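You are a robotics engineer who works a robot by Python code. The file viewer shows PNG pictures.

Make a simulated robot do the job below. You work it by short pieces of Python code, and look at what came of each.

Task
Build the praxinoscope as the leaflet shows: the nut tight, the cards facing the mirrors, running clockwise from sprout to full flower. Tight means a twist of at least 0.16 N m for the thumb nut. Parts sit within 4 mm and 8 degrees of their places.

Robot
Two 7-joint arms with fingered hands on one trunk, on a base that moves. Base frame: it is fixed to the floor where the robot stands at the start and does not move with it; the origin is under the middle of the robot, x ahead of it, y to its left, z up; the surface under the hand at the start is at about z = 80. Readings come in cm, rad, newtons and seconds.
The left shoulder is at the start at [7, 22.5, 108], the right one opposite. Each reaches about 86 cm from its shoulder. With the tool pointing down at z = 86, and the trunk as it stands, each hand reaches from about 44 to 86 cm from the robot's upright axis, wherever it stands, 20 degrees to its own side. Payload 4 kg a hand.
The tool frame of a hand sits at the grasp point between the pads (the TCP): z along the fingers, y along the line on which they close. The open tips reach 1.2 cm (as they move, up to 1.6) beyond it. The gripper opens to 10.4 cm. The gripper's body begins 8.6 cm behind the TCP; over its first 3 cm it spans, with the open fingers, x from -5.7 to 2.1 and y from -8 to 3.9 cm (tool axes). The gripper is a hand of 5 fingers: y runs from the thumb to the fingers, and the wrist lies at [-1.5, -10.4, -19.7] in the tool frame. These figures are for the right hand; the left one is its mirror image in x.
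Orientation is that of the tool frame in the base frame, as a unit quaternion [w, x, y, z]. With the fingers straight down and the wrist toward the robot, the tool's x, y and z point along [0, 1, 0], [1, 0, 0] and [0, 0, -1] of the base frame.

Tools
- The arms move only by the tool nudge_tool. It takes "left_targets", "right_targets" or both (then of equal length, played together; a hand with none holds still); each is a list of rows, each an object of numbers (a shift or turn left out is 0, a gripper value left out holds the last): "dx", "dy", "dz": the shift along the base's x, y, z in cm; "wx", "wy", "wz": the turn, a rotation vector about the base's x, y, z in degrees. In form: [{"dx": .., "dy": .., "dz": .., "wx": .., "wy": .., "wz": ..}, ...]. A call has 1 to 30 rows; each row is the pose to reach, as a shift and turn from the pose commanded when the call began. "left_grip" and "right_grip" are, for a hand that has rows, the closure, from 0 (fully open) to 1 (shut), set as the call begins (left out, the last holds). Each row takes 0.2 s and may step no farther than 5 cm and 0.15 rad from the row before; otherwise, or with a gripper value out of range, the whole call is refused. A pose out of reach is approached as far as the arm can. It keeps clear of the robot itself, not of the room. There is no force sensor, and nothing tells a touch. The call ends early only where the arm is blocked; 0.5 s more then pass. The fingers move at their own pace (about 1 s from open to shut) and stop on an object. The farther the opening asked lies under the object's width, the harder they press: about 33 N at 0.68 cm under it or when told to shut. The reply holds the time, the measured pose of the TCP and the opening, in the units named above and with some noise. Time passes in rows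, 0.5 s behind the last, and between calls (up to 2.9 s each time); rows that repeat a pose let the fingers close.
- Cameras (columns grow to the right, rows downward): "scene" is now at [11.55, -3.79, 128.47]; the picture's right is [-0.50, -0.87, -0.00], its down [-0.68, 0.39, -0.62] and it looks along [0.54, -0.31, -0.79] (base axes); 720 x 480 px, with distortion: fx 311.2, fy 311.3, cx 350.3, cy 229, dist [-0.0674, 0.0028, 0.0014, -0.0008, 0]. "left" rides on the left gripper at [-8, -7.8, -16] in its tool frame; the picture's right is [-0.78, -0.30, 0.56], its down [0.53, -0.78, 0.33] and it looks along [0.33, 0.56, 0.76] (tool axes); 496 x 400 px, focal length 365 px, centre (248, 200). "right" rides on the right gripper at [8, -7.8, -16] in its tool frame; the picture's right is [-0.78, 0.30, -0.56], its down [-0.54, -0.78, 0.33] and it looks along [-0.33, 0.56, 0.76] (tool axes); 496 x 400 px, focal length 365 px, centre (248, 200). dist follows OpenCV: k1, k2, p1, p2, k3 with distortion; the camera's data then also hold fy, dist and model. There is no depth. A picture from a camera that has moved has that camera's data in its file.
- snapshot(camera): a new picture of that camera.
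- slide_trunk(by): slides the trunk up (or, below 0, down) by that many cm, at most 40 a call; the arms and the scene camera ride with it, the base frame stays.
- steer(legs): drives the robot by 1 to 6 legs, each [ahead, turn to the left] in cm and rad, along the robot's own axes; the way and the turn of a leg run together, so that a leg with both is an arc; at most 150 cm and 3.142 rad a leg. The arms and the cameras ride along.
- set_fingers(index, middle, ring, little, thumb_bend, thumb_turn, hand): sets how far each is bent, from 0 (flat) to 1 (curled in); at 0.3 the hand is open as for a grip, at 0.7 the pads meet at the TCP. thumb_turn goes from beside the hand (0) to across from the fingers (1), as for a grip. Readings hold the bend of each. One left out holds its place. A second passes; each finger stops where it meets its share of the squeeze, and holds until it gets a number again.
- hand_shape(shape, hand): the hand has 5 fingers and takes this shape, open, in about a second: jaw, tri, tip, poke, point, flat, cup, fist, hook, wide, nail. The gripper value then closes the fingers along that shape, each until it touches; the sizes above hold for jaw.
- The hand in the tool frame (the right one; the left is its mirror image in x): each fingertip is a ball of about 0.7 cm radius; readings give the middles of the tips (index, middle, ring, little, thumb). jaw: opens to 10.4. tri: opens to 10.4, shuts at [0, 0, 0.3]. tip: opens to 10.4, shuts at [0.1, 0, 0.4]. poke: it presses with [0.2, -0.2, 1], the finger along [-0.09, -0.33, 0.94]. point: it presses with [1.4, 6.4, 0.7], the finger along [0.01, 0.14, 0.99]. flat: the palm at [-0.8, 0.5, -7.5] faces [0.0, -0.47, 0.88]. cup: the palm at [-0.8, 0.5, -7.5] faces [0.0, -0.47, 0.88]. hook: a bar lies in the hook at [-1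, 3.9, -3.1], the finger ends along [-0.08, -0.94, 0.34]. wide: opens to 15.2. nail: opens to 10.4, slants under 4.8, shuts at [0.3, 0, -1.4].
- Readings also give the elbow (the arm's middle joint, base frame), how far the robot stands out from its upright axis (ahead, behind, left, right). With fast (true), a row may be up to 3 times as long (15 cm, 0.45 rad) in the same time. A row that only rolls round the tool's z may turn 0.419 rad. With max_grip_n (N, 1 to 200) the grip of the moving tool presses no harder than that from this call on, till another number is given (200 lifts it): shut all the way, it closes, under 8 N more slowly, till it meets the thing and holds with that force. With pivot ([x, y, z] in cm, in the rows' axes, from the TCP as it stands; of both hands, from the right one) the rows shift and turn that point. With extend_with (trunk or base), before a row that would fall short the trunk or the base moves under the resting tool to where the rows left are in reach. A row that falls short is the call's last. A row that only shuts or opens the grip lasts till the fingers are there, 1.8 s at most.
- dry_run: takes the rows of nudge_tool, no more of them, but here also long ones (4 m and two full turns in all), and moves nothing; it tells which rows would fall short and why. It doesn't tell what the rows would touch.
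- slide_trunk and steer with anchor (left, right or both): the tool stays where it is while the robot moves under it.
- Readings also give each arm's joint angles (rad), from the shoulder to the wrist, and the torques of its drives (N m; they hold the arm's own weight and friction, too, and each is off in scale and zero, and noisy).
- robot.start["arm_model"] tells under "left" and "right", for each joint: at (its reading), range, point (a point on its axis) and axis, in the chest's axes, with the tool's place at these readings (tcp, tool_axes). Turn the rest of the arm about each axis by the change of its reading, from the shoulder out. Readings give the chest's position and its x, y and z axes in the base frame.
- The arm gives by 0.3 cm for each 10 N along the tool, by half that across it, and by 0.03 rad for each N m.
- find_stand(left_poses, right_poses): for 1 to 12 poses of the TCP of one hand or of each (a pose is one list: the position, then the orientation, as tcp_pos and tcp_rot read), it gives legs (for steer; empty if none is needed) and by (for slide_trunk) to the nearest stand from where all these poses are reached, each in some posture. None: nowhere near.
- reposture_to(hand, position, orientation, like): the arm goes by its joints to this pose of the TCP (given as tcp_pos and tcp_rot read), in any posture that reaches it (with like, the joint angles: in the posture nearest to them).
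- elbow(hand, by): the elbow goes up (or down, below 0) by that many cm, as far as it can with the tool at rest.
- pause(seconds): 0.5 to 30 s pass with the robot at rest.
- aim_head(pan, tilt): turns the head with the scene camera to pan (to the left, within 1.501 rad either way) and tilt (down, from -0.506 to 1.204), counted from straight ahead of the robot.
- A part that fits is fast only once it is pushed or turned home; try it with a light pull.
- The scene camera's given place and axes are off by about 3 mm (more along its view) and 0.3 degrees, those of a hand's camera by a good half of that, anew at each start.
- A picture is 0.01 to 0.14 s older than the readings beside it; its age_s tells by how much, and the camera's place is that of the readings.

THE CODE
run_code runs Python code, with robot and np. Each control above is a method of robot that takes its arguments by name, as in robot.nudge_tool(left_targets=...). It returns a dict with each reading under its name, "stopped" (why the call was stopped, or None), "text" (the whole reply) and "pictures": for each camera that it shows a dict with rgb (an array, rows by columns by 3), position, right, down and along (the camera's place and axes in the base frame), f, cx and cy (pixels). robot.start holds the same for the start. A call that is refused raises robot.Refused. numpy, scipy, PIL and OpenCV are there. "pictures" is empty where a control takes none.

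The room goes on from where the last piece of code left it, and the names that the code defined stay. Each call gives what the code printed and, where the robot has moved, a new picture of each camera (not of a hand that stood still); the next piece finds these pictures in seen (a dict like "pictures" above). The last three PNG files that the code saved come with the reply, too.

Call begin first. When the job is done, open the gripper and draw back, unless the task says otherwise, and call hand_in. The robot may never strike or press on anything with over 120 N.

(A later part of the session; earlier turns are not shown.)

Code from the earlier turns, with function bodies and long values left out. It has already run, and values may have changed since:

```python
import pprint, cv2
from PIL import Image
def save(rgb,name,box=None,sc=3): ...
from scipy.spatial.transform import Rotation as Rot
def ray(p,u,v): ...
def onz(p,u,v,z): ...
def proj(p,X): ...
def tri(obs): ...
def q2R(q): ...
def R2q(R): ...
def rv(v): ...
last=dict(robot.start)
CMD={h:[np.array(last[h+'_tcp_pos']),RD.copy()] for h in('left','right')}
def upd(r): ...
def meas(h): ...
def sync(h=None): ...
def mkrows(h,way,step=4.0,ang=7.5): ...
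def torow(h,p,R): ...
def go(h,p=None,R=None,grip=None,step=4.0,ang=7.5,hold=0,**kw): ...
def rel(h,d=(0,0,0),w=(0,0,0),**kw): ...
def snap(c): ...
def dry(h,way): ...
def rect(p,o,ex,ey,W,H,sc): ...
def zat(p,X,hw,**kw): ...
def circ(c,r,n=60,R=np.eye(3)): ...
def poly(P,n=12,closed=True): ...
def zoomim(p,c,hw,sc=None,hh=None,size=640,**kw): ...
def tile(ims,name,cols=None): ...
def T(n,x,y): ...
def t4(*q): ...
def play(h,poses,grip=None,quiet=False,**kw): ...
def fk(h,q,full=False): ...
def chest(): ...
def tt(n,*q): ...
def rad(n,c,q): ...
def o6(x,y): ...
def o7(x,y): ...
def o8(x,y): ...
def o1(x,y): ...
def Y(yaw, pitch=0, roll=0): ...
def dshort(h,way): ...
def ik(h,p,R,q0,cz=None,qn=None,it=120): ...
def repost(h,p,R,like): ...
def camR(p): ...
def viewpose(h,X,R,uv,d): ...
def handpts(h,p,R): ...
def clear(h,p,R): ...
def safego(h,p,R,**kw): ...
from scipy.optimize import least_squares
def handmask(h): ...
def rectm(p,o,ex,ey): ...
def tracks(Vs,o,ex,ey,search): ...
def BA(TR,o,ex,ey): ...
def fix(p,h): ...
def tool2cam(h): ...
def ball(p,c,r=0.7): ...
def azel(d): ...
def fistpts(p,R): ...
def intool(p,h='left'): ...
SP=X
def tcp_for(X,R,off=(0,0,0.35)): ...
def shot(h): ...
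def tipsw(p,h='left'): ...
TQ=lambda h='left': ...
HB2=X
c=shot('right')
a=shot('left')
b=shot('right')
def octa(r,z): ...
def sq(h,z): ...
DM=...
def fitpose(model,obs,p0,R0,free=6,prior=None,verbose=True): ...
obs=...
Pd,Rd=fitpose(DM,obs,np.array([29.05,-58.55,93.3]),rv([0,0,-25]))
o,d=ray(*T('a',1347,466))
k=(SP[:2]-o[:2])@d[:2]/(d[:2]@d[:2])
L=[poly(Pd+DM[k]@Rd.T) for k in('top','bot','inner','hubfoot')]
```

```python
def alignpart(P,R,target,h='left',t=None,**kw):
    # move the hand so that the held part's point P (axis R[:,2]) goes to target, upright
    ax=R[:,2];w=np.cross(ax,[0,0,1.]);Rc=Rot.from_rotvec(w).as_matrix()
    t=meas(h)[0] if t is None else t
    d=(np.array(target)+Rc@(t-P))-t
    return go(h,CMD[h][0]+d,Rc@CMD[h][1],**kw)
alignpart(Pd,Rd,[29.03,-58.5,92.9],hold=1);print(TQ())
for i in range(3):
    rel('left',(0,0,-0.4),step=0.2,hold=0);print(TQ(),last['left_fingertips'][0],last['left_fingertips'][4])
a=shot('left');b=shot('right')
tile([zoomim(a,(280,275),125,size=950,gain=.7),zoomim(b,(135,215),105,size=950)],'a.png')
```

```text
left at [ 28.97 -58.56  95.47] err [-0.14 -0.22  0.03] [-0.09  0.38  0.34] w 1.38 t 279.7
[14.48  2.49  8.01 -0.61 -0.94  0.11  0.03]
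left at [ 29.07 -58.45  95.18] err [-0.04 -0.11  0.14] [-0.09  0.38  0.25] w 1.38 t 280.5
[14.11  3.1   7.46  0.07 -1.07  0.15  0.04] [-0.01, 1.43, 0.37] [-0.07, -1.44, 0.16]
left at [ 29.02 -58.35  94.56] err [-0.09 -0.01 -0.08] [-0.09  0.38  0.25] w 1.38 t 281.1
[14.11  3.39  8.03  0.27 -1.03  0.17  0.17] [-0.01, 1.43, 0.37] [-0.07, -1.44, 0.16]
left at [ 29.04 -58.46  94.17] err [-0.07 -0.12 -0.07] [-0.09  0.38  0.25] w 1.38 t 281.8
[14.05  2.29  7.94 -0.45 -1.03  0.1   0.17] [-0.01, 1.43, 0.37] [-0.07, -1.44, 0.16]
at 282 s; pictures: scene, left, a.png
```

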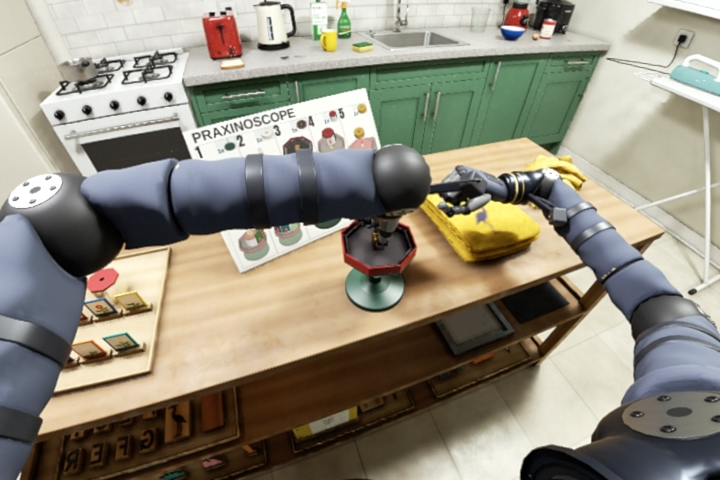

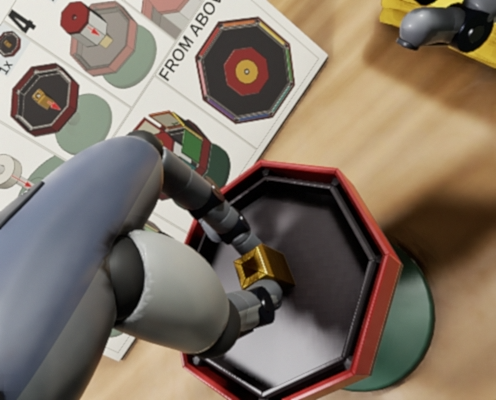

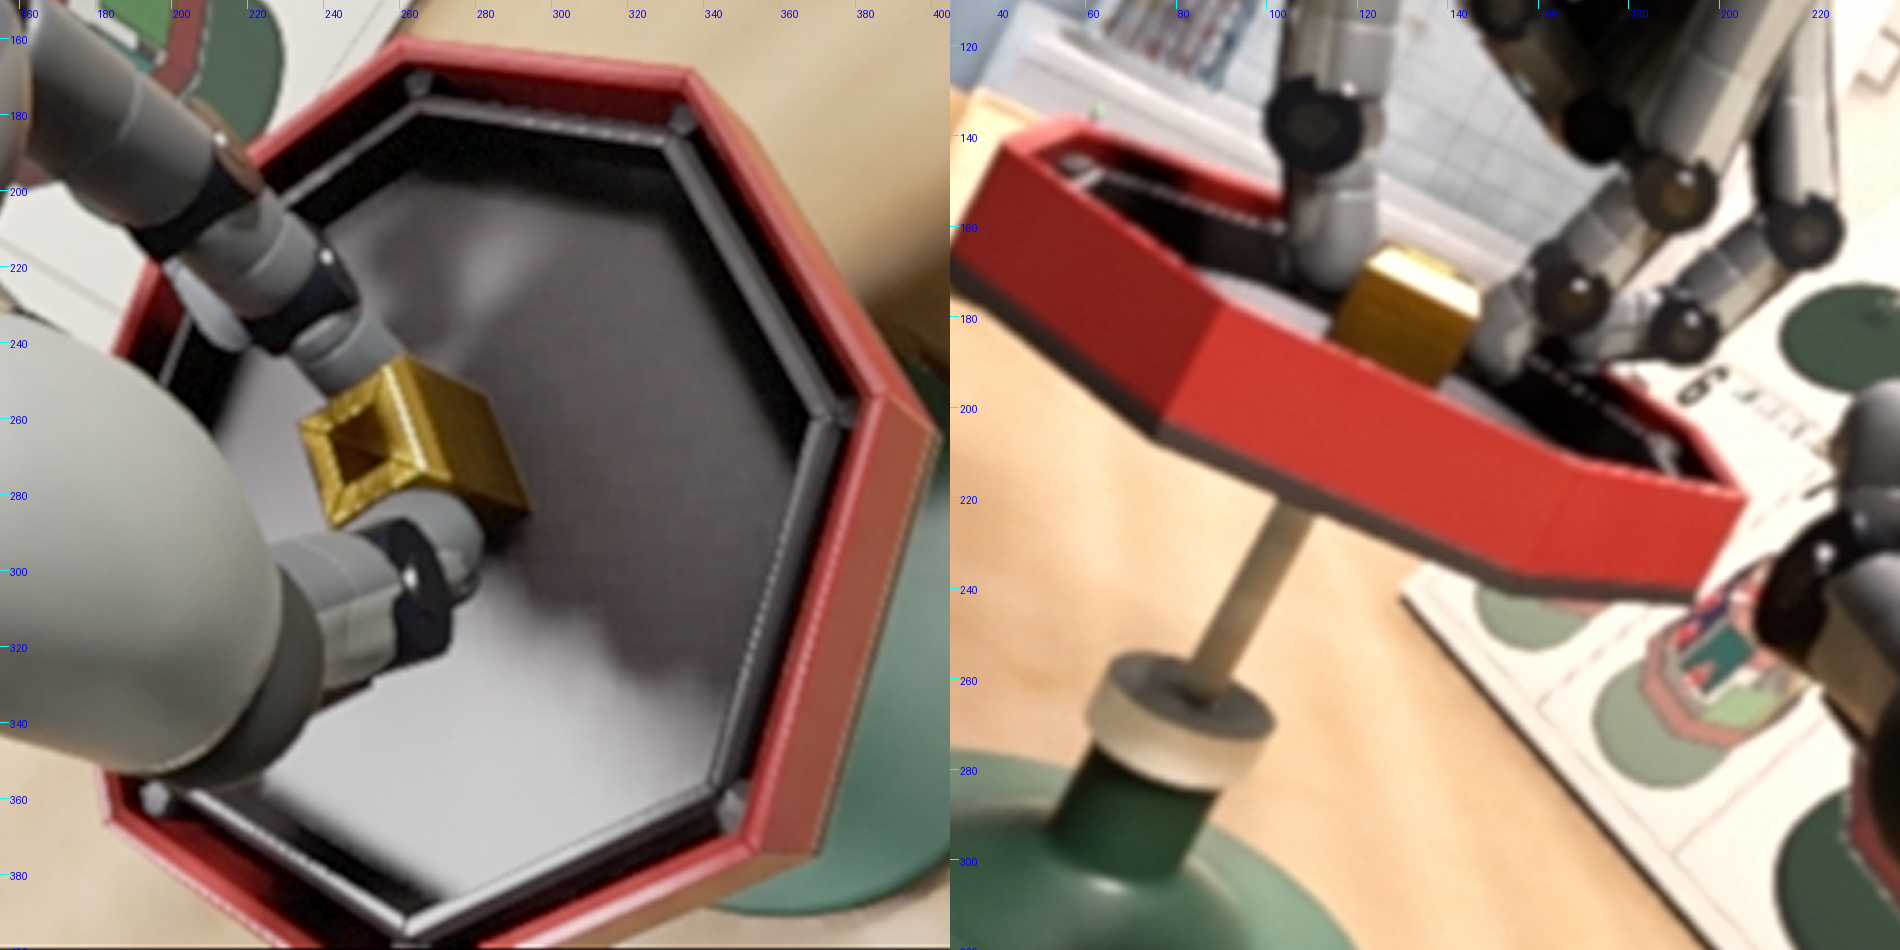

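```python
def gray(p): return cv2.cvtColor(np.asarray(p['rgb']).astype(np.uint8),cv2.COLOR_RGB2GRAY).astype(np.float32)
def tmatch(ref,p,c,hw=10,s=8,ch=None):
    A,B=(gray(ref),gray(p)) if ch is None else (ch(ref),ch(p));x,y=int(round(c[0])),int(round(c[1]))
    C=cv2.matchTemplate(B[y-hw-s:y+hw+s+1,x-hw-s:x+hw+s+1],A[y-hw:y+hw+1,x-hw:x+hw+1],cv2.TM_CCOEFF_NORMED);_,mx,_,(a,b)=cv2.minMaxLoc(C)
    d=np.array([a-s,b-s],float)
    if 0<a<C.shape[1]-1 and 0<b<C.shape[0]-1:
        d+=[-(C[b,a+1]-C[b,a-1])/2/(C[b,a+1]+C[b,a-1]-2*mx),-(C[b+1,a]-C[b-1,a])/2/(C[b+1,a]+C[b-1,a]-2*mx)]
    return d,mx
def descend(ref,spots,dz,n,lim=1.5,h='left',ch=None):
    for i in range(n):
        rel(h,(0,0,-dz),step=max(dz/2,0.15),quiet=True);p=shot(h)
        ds=[tmatch(ref,p,c,ch=ch) for c in spots];pm=meas(h)[0]
        print(pm,pm-CMD[h][0],TQ(h),[(np.round(d,1).tolist(),round(m,2)) for d,m in ds])
        if max(np.linalg.norm(d) for d,m in ds)>lim or pm[2]-CMD[h][0][2]>0.33: print('contact');break
    return p
refD=a
p=descend(refD,[(335,178),(378,256),(200,360),(285,278)],0.4,8)
b=shot('right')
tile([zoomim(p,(280,275),125,size=700,gain=.7),zoomim(b,(125,235),105,size=700)],'a.png')
```

```text
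[ 28.98 -58.38  93.81] [-0.13 -0.04 -0.03] [14.08  2.69  7.48  0.17 -1.02  0.07  0.17] [([-0.5, -0.9], 0.99), ([-0.2, -0.5], 0.98), ([0.8, 0.0], 0.99), ([0.1, -0.1], 0.99)]
[ 29.   -58.33  93.53] [-0.11  0.01  0.09] [14.31  2.13  7.77 -0.29 -1.1   0.14  0.13] [([0.0, -0.4], 0.99), ([-0.1, -0.4], 0.99), ([0.6, 0.1], 0.98), ([0.1, -0.1], 0.99)]
[ 29.   -58.4   93.23] [-0.11 -0.06  0.19] [14.09  2.87  7.55 -0.03 -1.09  0.11  0.1 ] [([-0.7, -1.1], 0.99), ([-0.4, -1.0], 0.98), ([1.2, -0.0], 0.97), ([0.2, -0.2], 0.99)]
[ 28.95 -58.46  92.71] [-0.16 -0.12  0.07] [13.94  3.45  7.68  0.18 -1.03 -0.14  0.11] [([-2.1, -3.0], 0.99), ([-0.9, -3.6], 0.98), ([3.5, -0.1], 0.86), ([1.0, -0.1], 0.98)]
contact
at 285 s; pictures: scene, left, a.png
```

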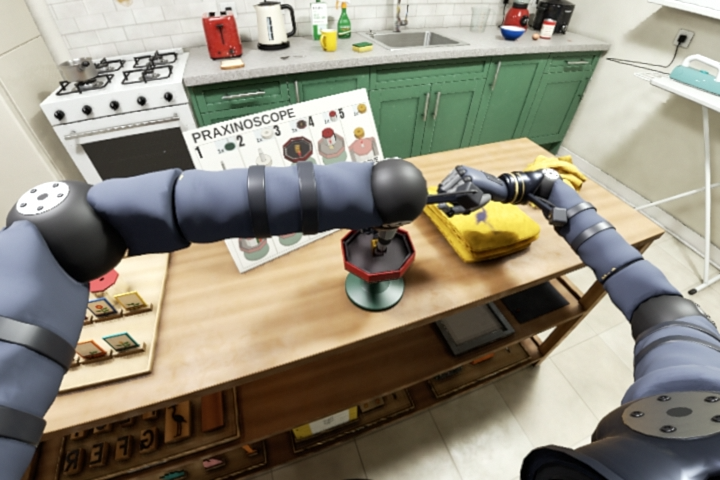

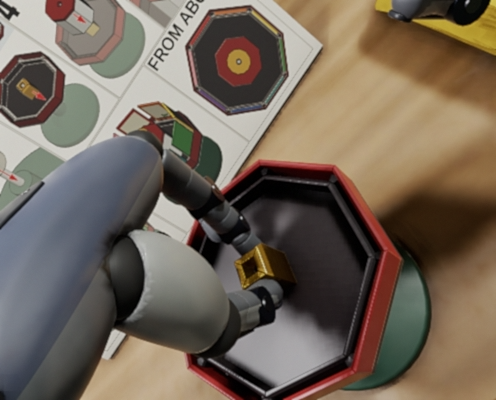

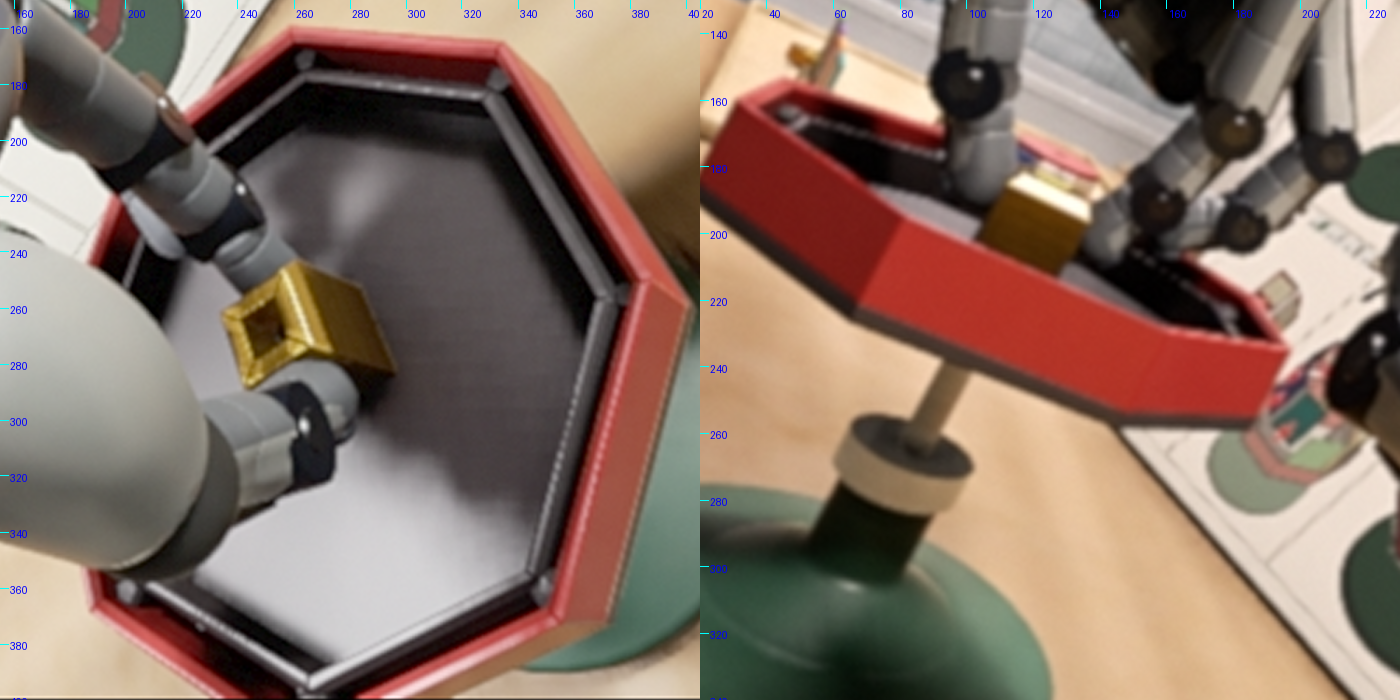

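```python
rel('left',(0.0,-0.1,0),hold=1)
p=descend(refD,[(335,178),(378,256),(200,360),(285,278)],0.5,4,lim=6)
b=shot('right')
tile([zoomim(p,(280,275),125,size=700,gain=.7),zoomim(b,(115,245),105,size=700)],'a.png')
```

```text
left at [ 29.08 -58.44  92.68] err [-0.03 -0.    0.04] [-0.09  0.38  0.25] w 1.38 t 285.5
[ 29.04 -58.53  92.04] [-0.07 -0.09 -0.1 ] [14.05  1.88  7.81 -0.09 -1.17  0.1   0.18] [([-0.8, -0.7], 0.99), ([0.2, -1.9], 0.99), ([0.5, 0.5], 0.87), ([0.7, 0.3], 0.99)]
[ 29.01 -58.45  91.64] [-0.1  -0.01  0.  ] [13.79  1.92  7.78 -0.39 -1.16  0.2   0.13] [([-0.3, 0.1], 0.99), ([0.4, -1.5], 0.97), ([-0.4, 0.9], 0.88), ([-0.1, -0.6], 0.99)]
[ 29.04 -58.52  90.97] [-0.07 -0.08 -0.17] [15.24  1.92  8.07  0.96 -0.88  0.23  0.14] [([-0.3, -0.2], 0.99), ([-0.0, -1.4], 0.99), ([0.1, 0.4], 0.91), ([0.4, -0.5], 0.98)]
[ 29.13 -58.46  90.66] [ 0.02 -0.02  0.02] [13.83  1.91  7.52  0.65 -1.04  0.16  0.08] [([-0.2, -0.2], 0.99), ([0.1, -1.5], 0.99), ([0.1, 0.4], 0.9), ([-0.2, -0.6], 0.98)]
at 288 s; pictures: scene, left, a.png
```

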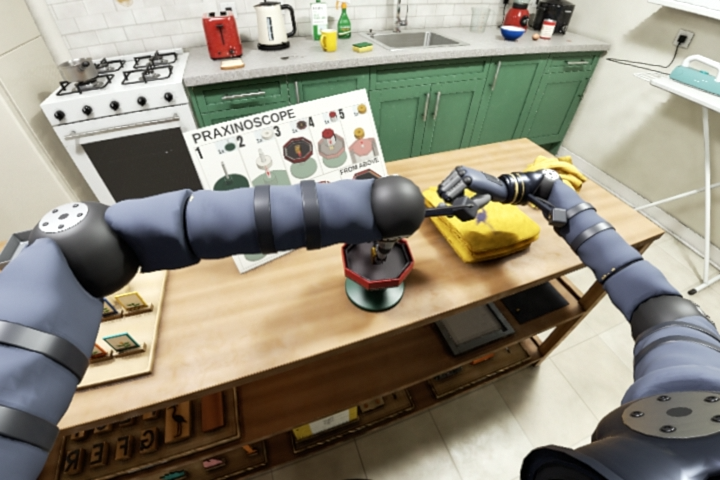

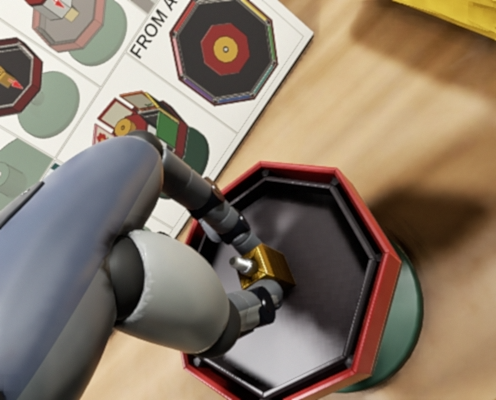

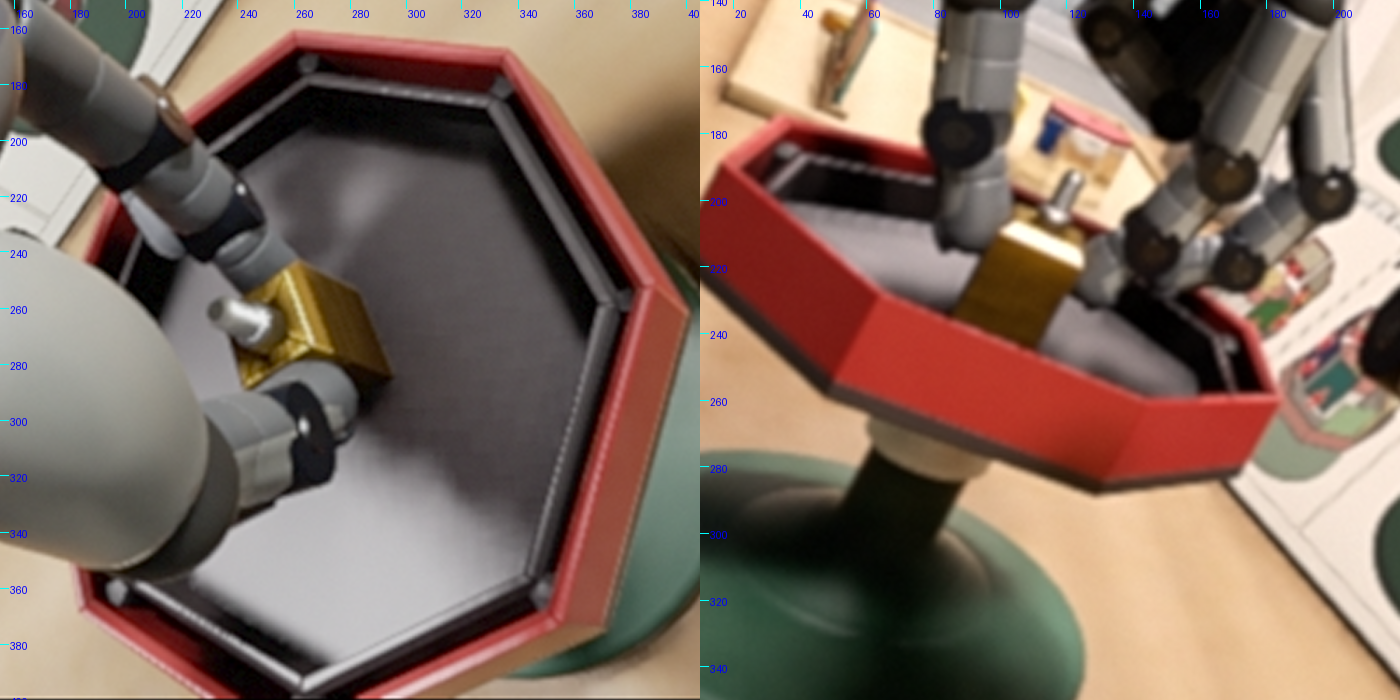

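```python
p=descend(refD,[(335,178),(378,256),(200,360)],0.5,4,lim=6)
print(last['left_fingertips'])
b=shot('right')
for i in range(2):
    upd(robot.set_fingers(hand='left',index=0.55,thumb_bend=0.55));print(last['left_fingertips'],last['left_bend'],last['left_grip_width'])
c=shot('right');d=shot('left')
tile([zoomim(b,(110,250),105,size=640),zoomim(c,(110,250),105,size=640),zoomim(d,(280,275),125,size=640,gain=.7)],'a.png')
```

```text
[ 28.98 -58.59  90.1 ] [-0.13 -0.15 -0.04] [14.07  1.12  7.63  0.21 -1.2   0.11  0.15] [([-0.2, -0.2], 0.99), ([0.1, -1.5], 0.99), ([0.7, 0.7], 0.88)]
[ 29.17 -58.55  89.58] [ 0.06 -0.11 -0.06] [14.28  0.61  7.58  0.46 -1.    0.09  0.07] [([-0.1, -0.2], 0.99), ([0.0, -1.8], 0.99), ([0.3, 0.3], 0.89)]
[ 28.98 -58.45  89.12] [-0.13 -0.01 -0.02] [14.04  1.63  7.91  0.32 -1.06  0.02  0.13] [([-0.1, -0.2], 0.98), ([0.1, -1.6], 0.99), ([0.2, 0.3], 0.89)]
[ 28.96 -58.52  88.65] [-0.15 -0.08  0.01] [13.56  0.92  7.71  0.62 -1.08  0.14  0.12] [([-0.1, -0.3], 0.96), ([0.0, -1.7], 0.99), ([0.2, 0.3], 0.89)]
[[-0.01, 1.43, 0.37], [1.09, 3.1, -0.16], [2.55, -0.54, -6.51], [3.71, -0.59, -7.04], [-0.07, -1.44, 0.16]]
[[-0.54, 2.53, 0.5], [1.11, 3.92, 0.46], [2.55, -0.54, -6.51], [3.71, -0.59, -7.04], [0.19, -2.78, 0.19]] [0.55, 0.45, 1.0, 1.0, 0.53, 1.0] 3.96
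[[-0.6, 2.7, 0.42], [1.11, 3.92, 0.46], [2.55, -0.54, -6.51], [3.71, -0.59, -7.04], [0.3, -2.78, 0.23]] [0.55, 0.45, 1.0, 1.0, 0.53, 1.0] 4.01
at 294 s; pictures: scene, left, a.png
```

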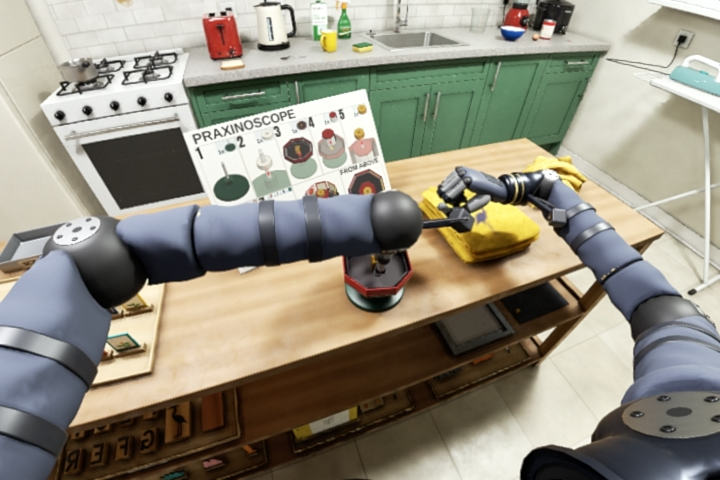

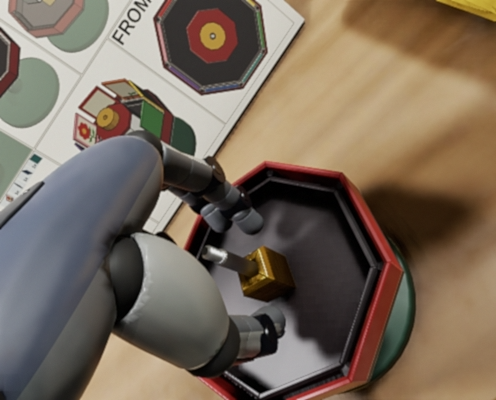

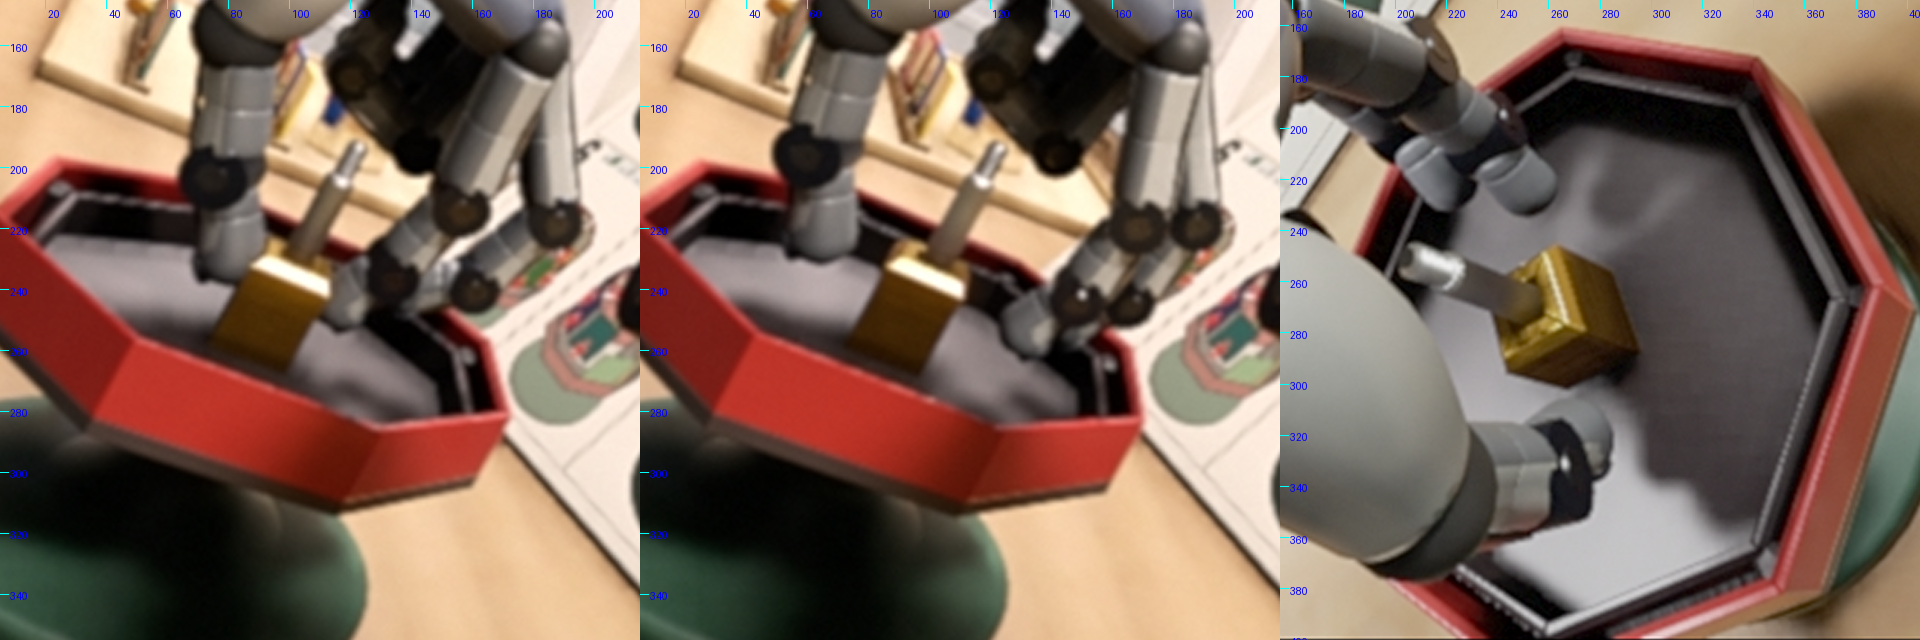

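```python
rel('left',(0,0,8),step=2,hold=1);a=shot('left');b=shot('right')
tile([zat(a,[29,-58.5,88],100,size=900,gain=.7),zoomim(b,(110,250),105,size=900)],'a.png')
go('left',[34,-38,101],Y(-21));upd(robot.hand_shape(shape='tri',hand='left'))
go('left',[52,-10,96],Y(-21));c=shot('left')
go('left',[54.15,-11.3,91],Y(-21),grip=0.3,hold=1);d=shot('left');print(d['tips']['left'])
Pm=np.array([54.14,-11.3,85.77])
tile([zat(p,Pm,80,size=700,lines=[poly(Pm+octa(3.03,0)@rv([0,0,-21]).T)]) for p in(c,d)],'b.png')
```

```text
left at [ 29.22 -58.32  96.67] err [0.11 0.12 0.03] [-0.09  0.38  0.25] w 4.01 t 295.0
left at [ 33.93 -38.07 101.09] err [-0.07 -0.07  0.09] [-0.04  0.25  0.06] w 4.01 t 297.3
left at [51.92 -9.73 96.01] err [-0.08  0.27  0.01] [-0.04  0.25  0.13] w 10.32 t 301.1
left at [ 54.15 -11.34  91.09] err [ 0.   -0.04  0.09] [-0.04  0.25  0.06] w 7.09 t 302.2
[[-0.86  4.15  0.41]
 [ 0.88  4.23  0.44]
 [ 2.47 -0.67 -5.57]
 [ 3.58 -0.81 -6.25]
 [-0.02 -3.99  0.29]]
at 302 s; pictures: scene, left, a.png, b.png
```

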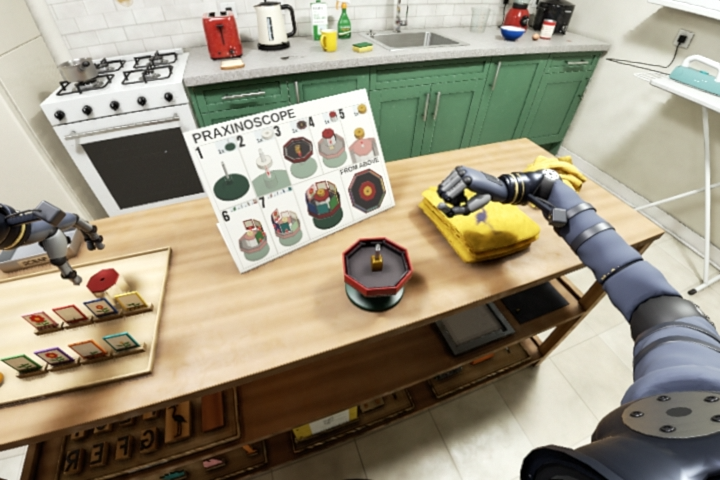

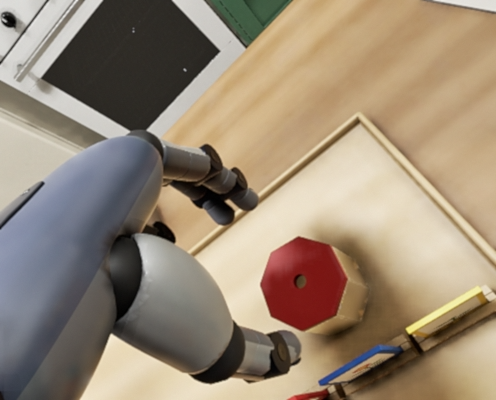

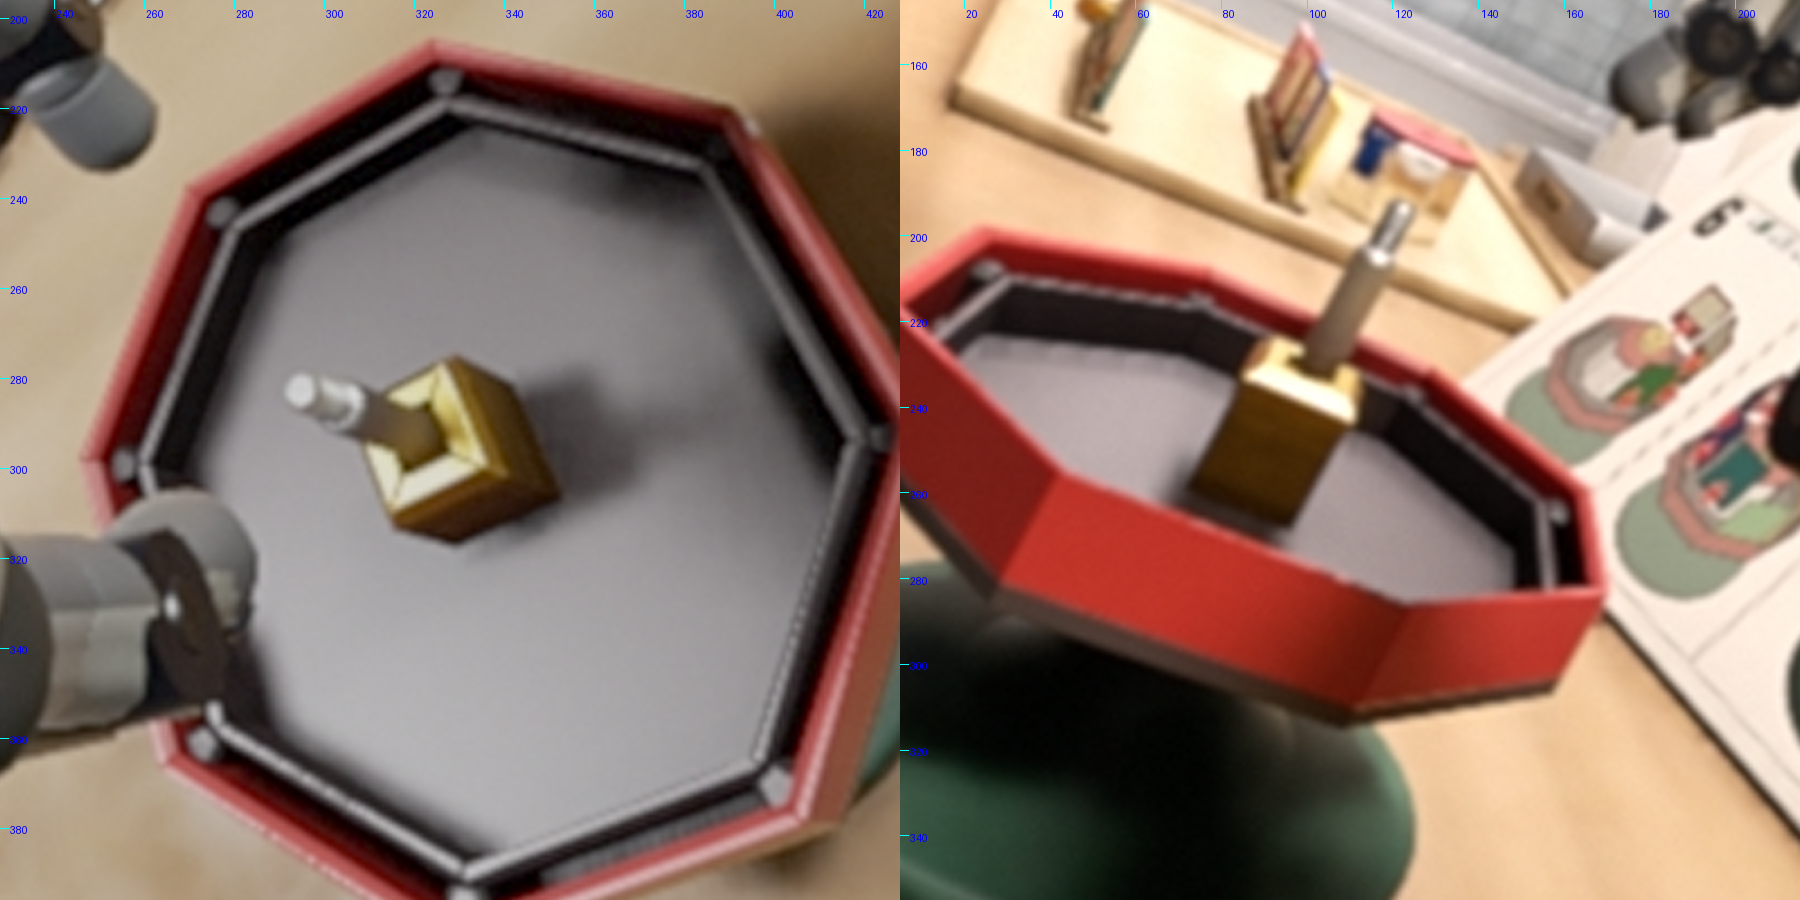

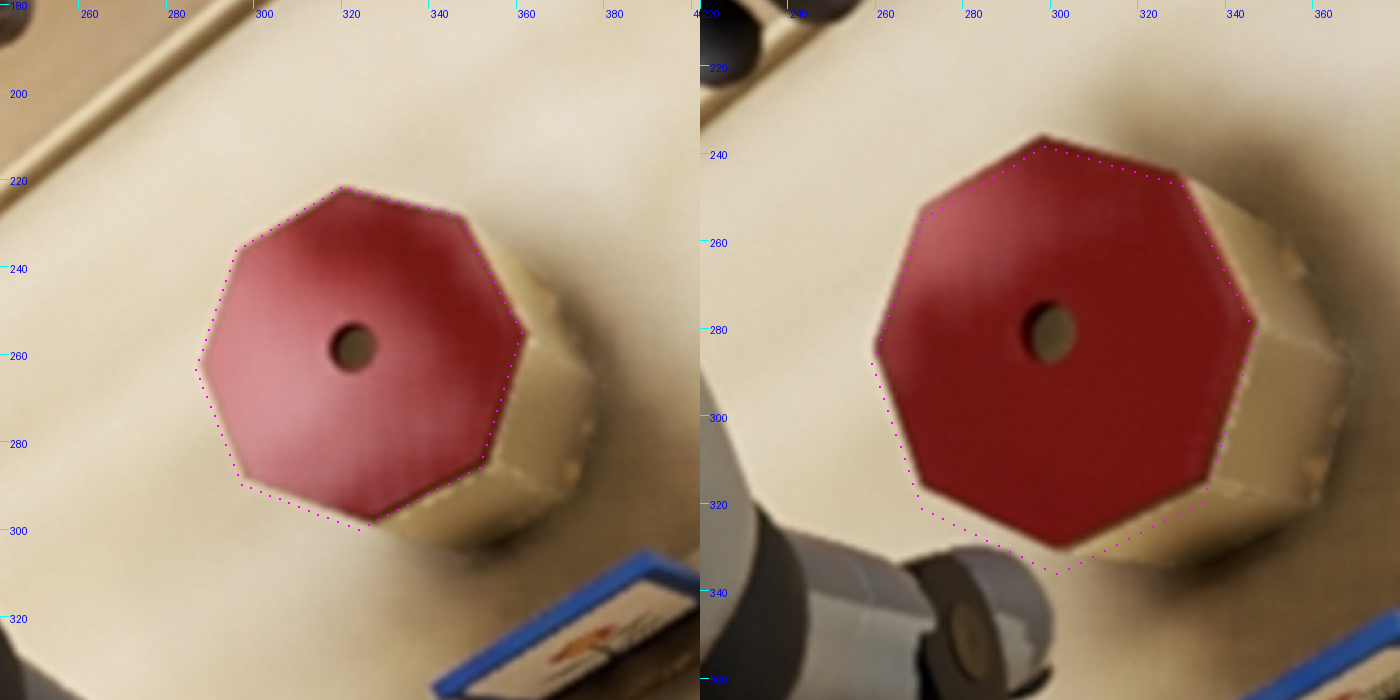

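```python
DM['top']=octa(6.74,2.1);DM['bot']=octa(6.74,0.3)
obs=[('top',T('a',*q)) for q in((433,39),(736,105),(806,821),(161,763),(82,459),(187,190),(987,227),(1432,371),(1592,492),(1607,589),(1403,603),(1057,472))]+[('bot',T('a',*q)) for q in((999,582),(1347,708),(1556,680))]+[('post',T('a',*q)) for q in((446,79),(223,212),(125,463),(204,744),(988,270),(1558,513))]
Pd,Rd=fitpose(DM,obs,np.array([29.05,-58.5,86.1]),rv([0,0,-27]))
PM=dict(top=octa(2.98,5.0),hole=np.array([[0,0,5.0]]),bot=octa(2.98,0))
obs=[('top',T('b',*q)) for q in((1042,133),(1186,174),(1254,321),(1206,477),(1061,547),(921,486),(874,346),(921,207))]+[('hole',T('b',1048,331))]
Pp,Rp=fitpose(PM,obs,Pm-[0,0,5],rv([0,0,-21]),prior=[9,9,.1,.002,.002,9])
yw=np.degrees(np.arctan2(Rp[1,0],Rp[0,0]))-45
RP=Y(yw);c=(Pp[:2]*2+Pm[:2])/3
go('left',[*c,90],RP,grip=0.3,hold=1)
go('left',[*c,84.8],RP,step=1,hold=1);a=shot('left');b=shot('right');print(tipsw(a))
tile([zat(a,Pm,90,size=700,lines=[poly(np.r_[c,80.77]+PM['top']@Rp.T)]),zat(b,Pm,40,size=700)],'b.png')
```

```text
pos [ 29.05 -58.45  86.13] axis tilt(deg toward x,y) [-0.    0.01] yaw -26.6 res [0.6 1.1 1.8 1.1 0.3 1.1 0.8 1.2 0.3 1.1 1.2 0.6 0.4 1.  1.2 1.4 0.4 0.5 0.5 0.6 0.3]
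pos [ 54.3  -11.49  80.78] axis tilt(deg toward x,y) [-0.01 -0.01] yaw -21.0 res [0.8 1.4 1.6 1.5 1.1 1.  0.4 0.9 0.7]
left at [ 54.28 -11.32  90.17] err [0.03 0.11 0.17] [0.2  0.16 0.22] w 7.31 t 303.8
left at [ 54.27 -11.53  84.84] err [ 0.02 -0.1   0.04] [0.2  0.16 0.22] w 7.31 t 305.3
[[ 55.24 -15.68  84.39]
 [ 56.87 -15.01  84.46]
 [ 56.24  -9.85  90.27]
 [ 57.36  -9.27  91.13]
 [ 52.42  -7.46  84.56]]
at 305 s; pictures: scene, left, b.png
```

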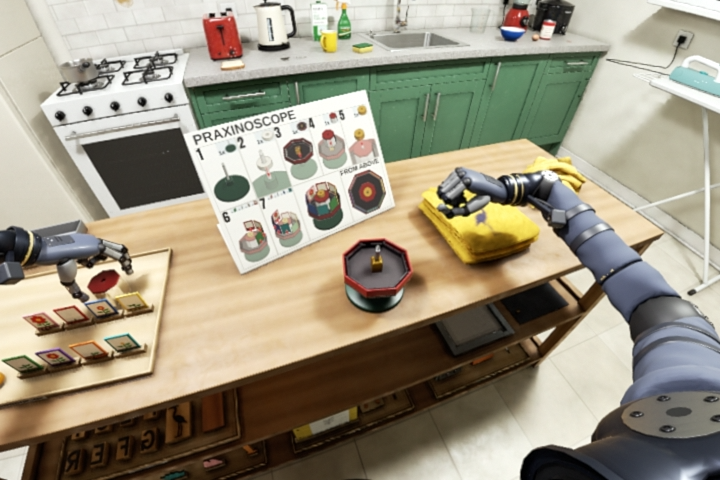

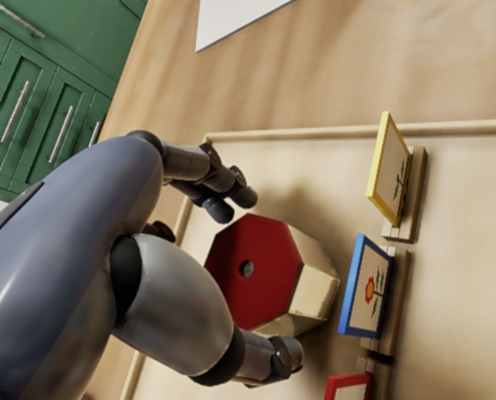

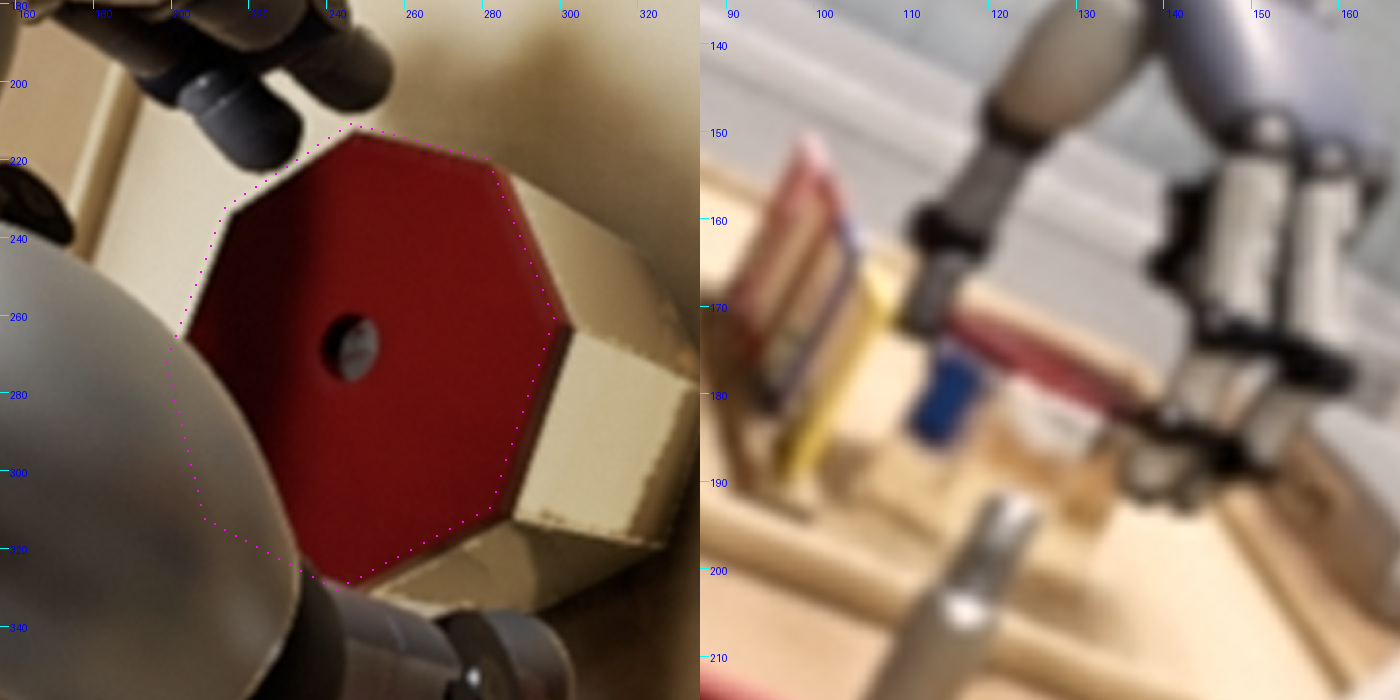

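```python
X=onz(*T('b',350,347),85.7);t,R=a['tcp']['left'];print(X,R.T@(X-t))
d=X-t;d[2]=0
rel('left',d*0.8,hold=1)
rel('left',grip=1.0,max_grip_n=12,hold=4);print(TQ(),last['left_fingertips']);a=shot('left')
rel('left',(0,0,2),step=0.5,hold=1)
rel('left',(0,0,10),step=2,hold=1);print(TQ(),last['left_fingertips']);b=shot('left')
tile([zoomim(p,(260,270),90,gain=.7) for p in(a,b)],'a.png')
```

```text
[ 54.19 -11.37  85.7 ] [-0.06 -0.14 -0.85]
left at [ 54.02 -11.39  84.84] err [-0.15 -0.04  0.04] [0.2  0.16 0.22] w 7.31 t 305.8
left at [ 54.03 -11.41  84.83] err [-0.14 -0.06  0.03] [0.2  0.16 0.22] w 4.92 t 308.0
[13.82  3.59  7.89  1.38  0.27  0.57  0.12] [[-0.93, 3.05, 0.38], [0.88, 3.05, 0.43], [2.46, -0.77, -6.25], [3.61, -0.73, -6.85], [-0.04, -3.49, 0.31]]
left at [ 54.1  -11.39  86.85] err [-0.07 -0.04  0.05] [0.11 0.02 0.22] w 4.91 t 309.1
left at [ 54.32 -11.5   96.86] err [ 0.15 -0.15  0.06] [0.2  0.16 0.22] w 4.91 t 310.8
[14.12  1.47  8.34  1.62  0.47  0.58  0.08] [[-0.93, 3.05, 0.38], [0.88, 3.05, 0.43], [2.5, -0.35, -6.53], [3.68, -0.65, -7.15], [-0.04, -3.49, 0.31]]
at 311 s; pictures: scene, left, a.png
```

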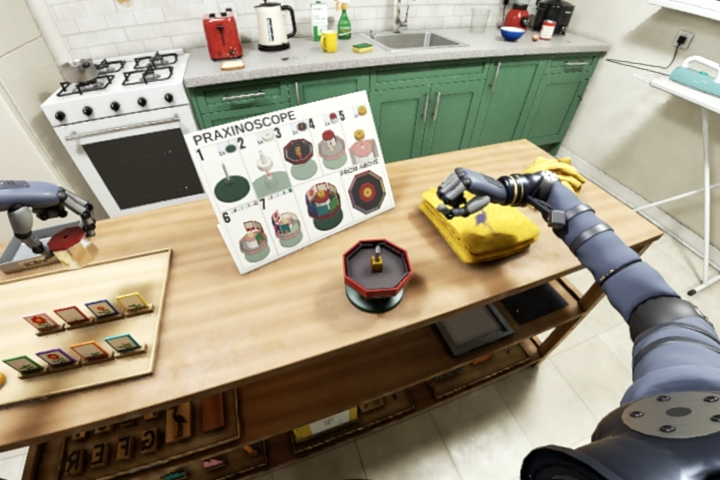

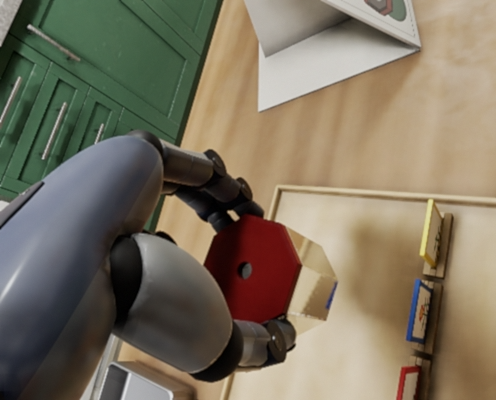

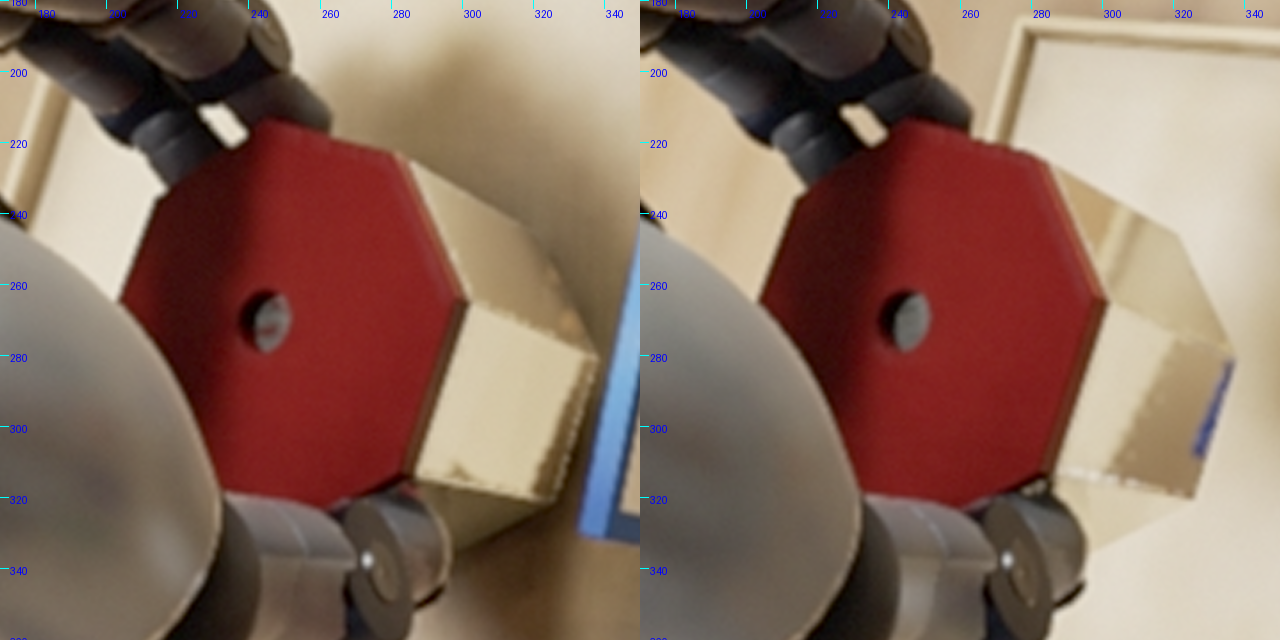

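```python
refP=b
Rv=Y(-90,35);Pv=np.array([31,-44,102.])
b=shot('right');print(proj(b,Pv+Rv@[0,0,4.1]),clear('left',Pv,Rv),dshort('left',[([36,-30,102],Y(-75)),(Pv,Rv)]))
go('left',[36,-30,102],Y(-75),step=3);go('left',Pv,Rv,step=3,ang=6,hold=1)
b=shot('right');a=shot('left');q=intool(b)
L=[poly(octa(2.98,4.05)),poly(sq(1.0,4.05))]
Image.fromarray(rect(q,[-3.5,3.5,4.05],[1,0,0],[0,-1,0],7,7,90).astype(np.uint8)).save('b.png')
tile([zat(q,[0,0,3],45,gain=.6),zat(q,[0,0,3],45,lines=L,gain=.6),zoomim(a,(260,270),90,gain=.7)],'a.png')
```

```text
[[124.07 102.86]] (np.float64(16.9), np.float64(97.2)) every row is in reach
left at [ 35.92 -30.   102.01] err [-0.08  0.    0.01] [0.2  0.26 0.17] w 4.88 t 313.1
left at [ 30.84 -44.06 101.91] err [-0.16 -0.06 -0.09] [ 0.2  -0.07  0.14] w 4.88 t 315.2
at 315 s; pictures: scene, left, b.png, a.png
```

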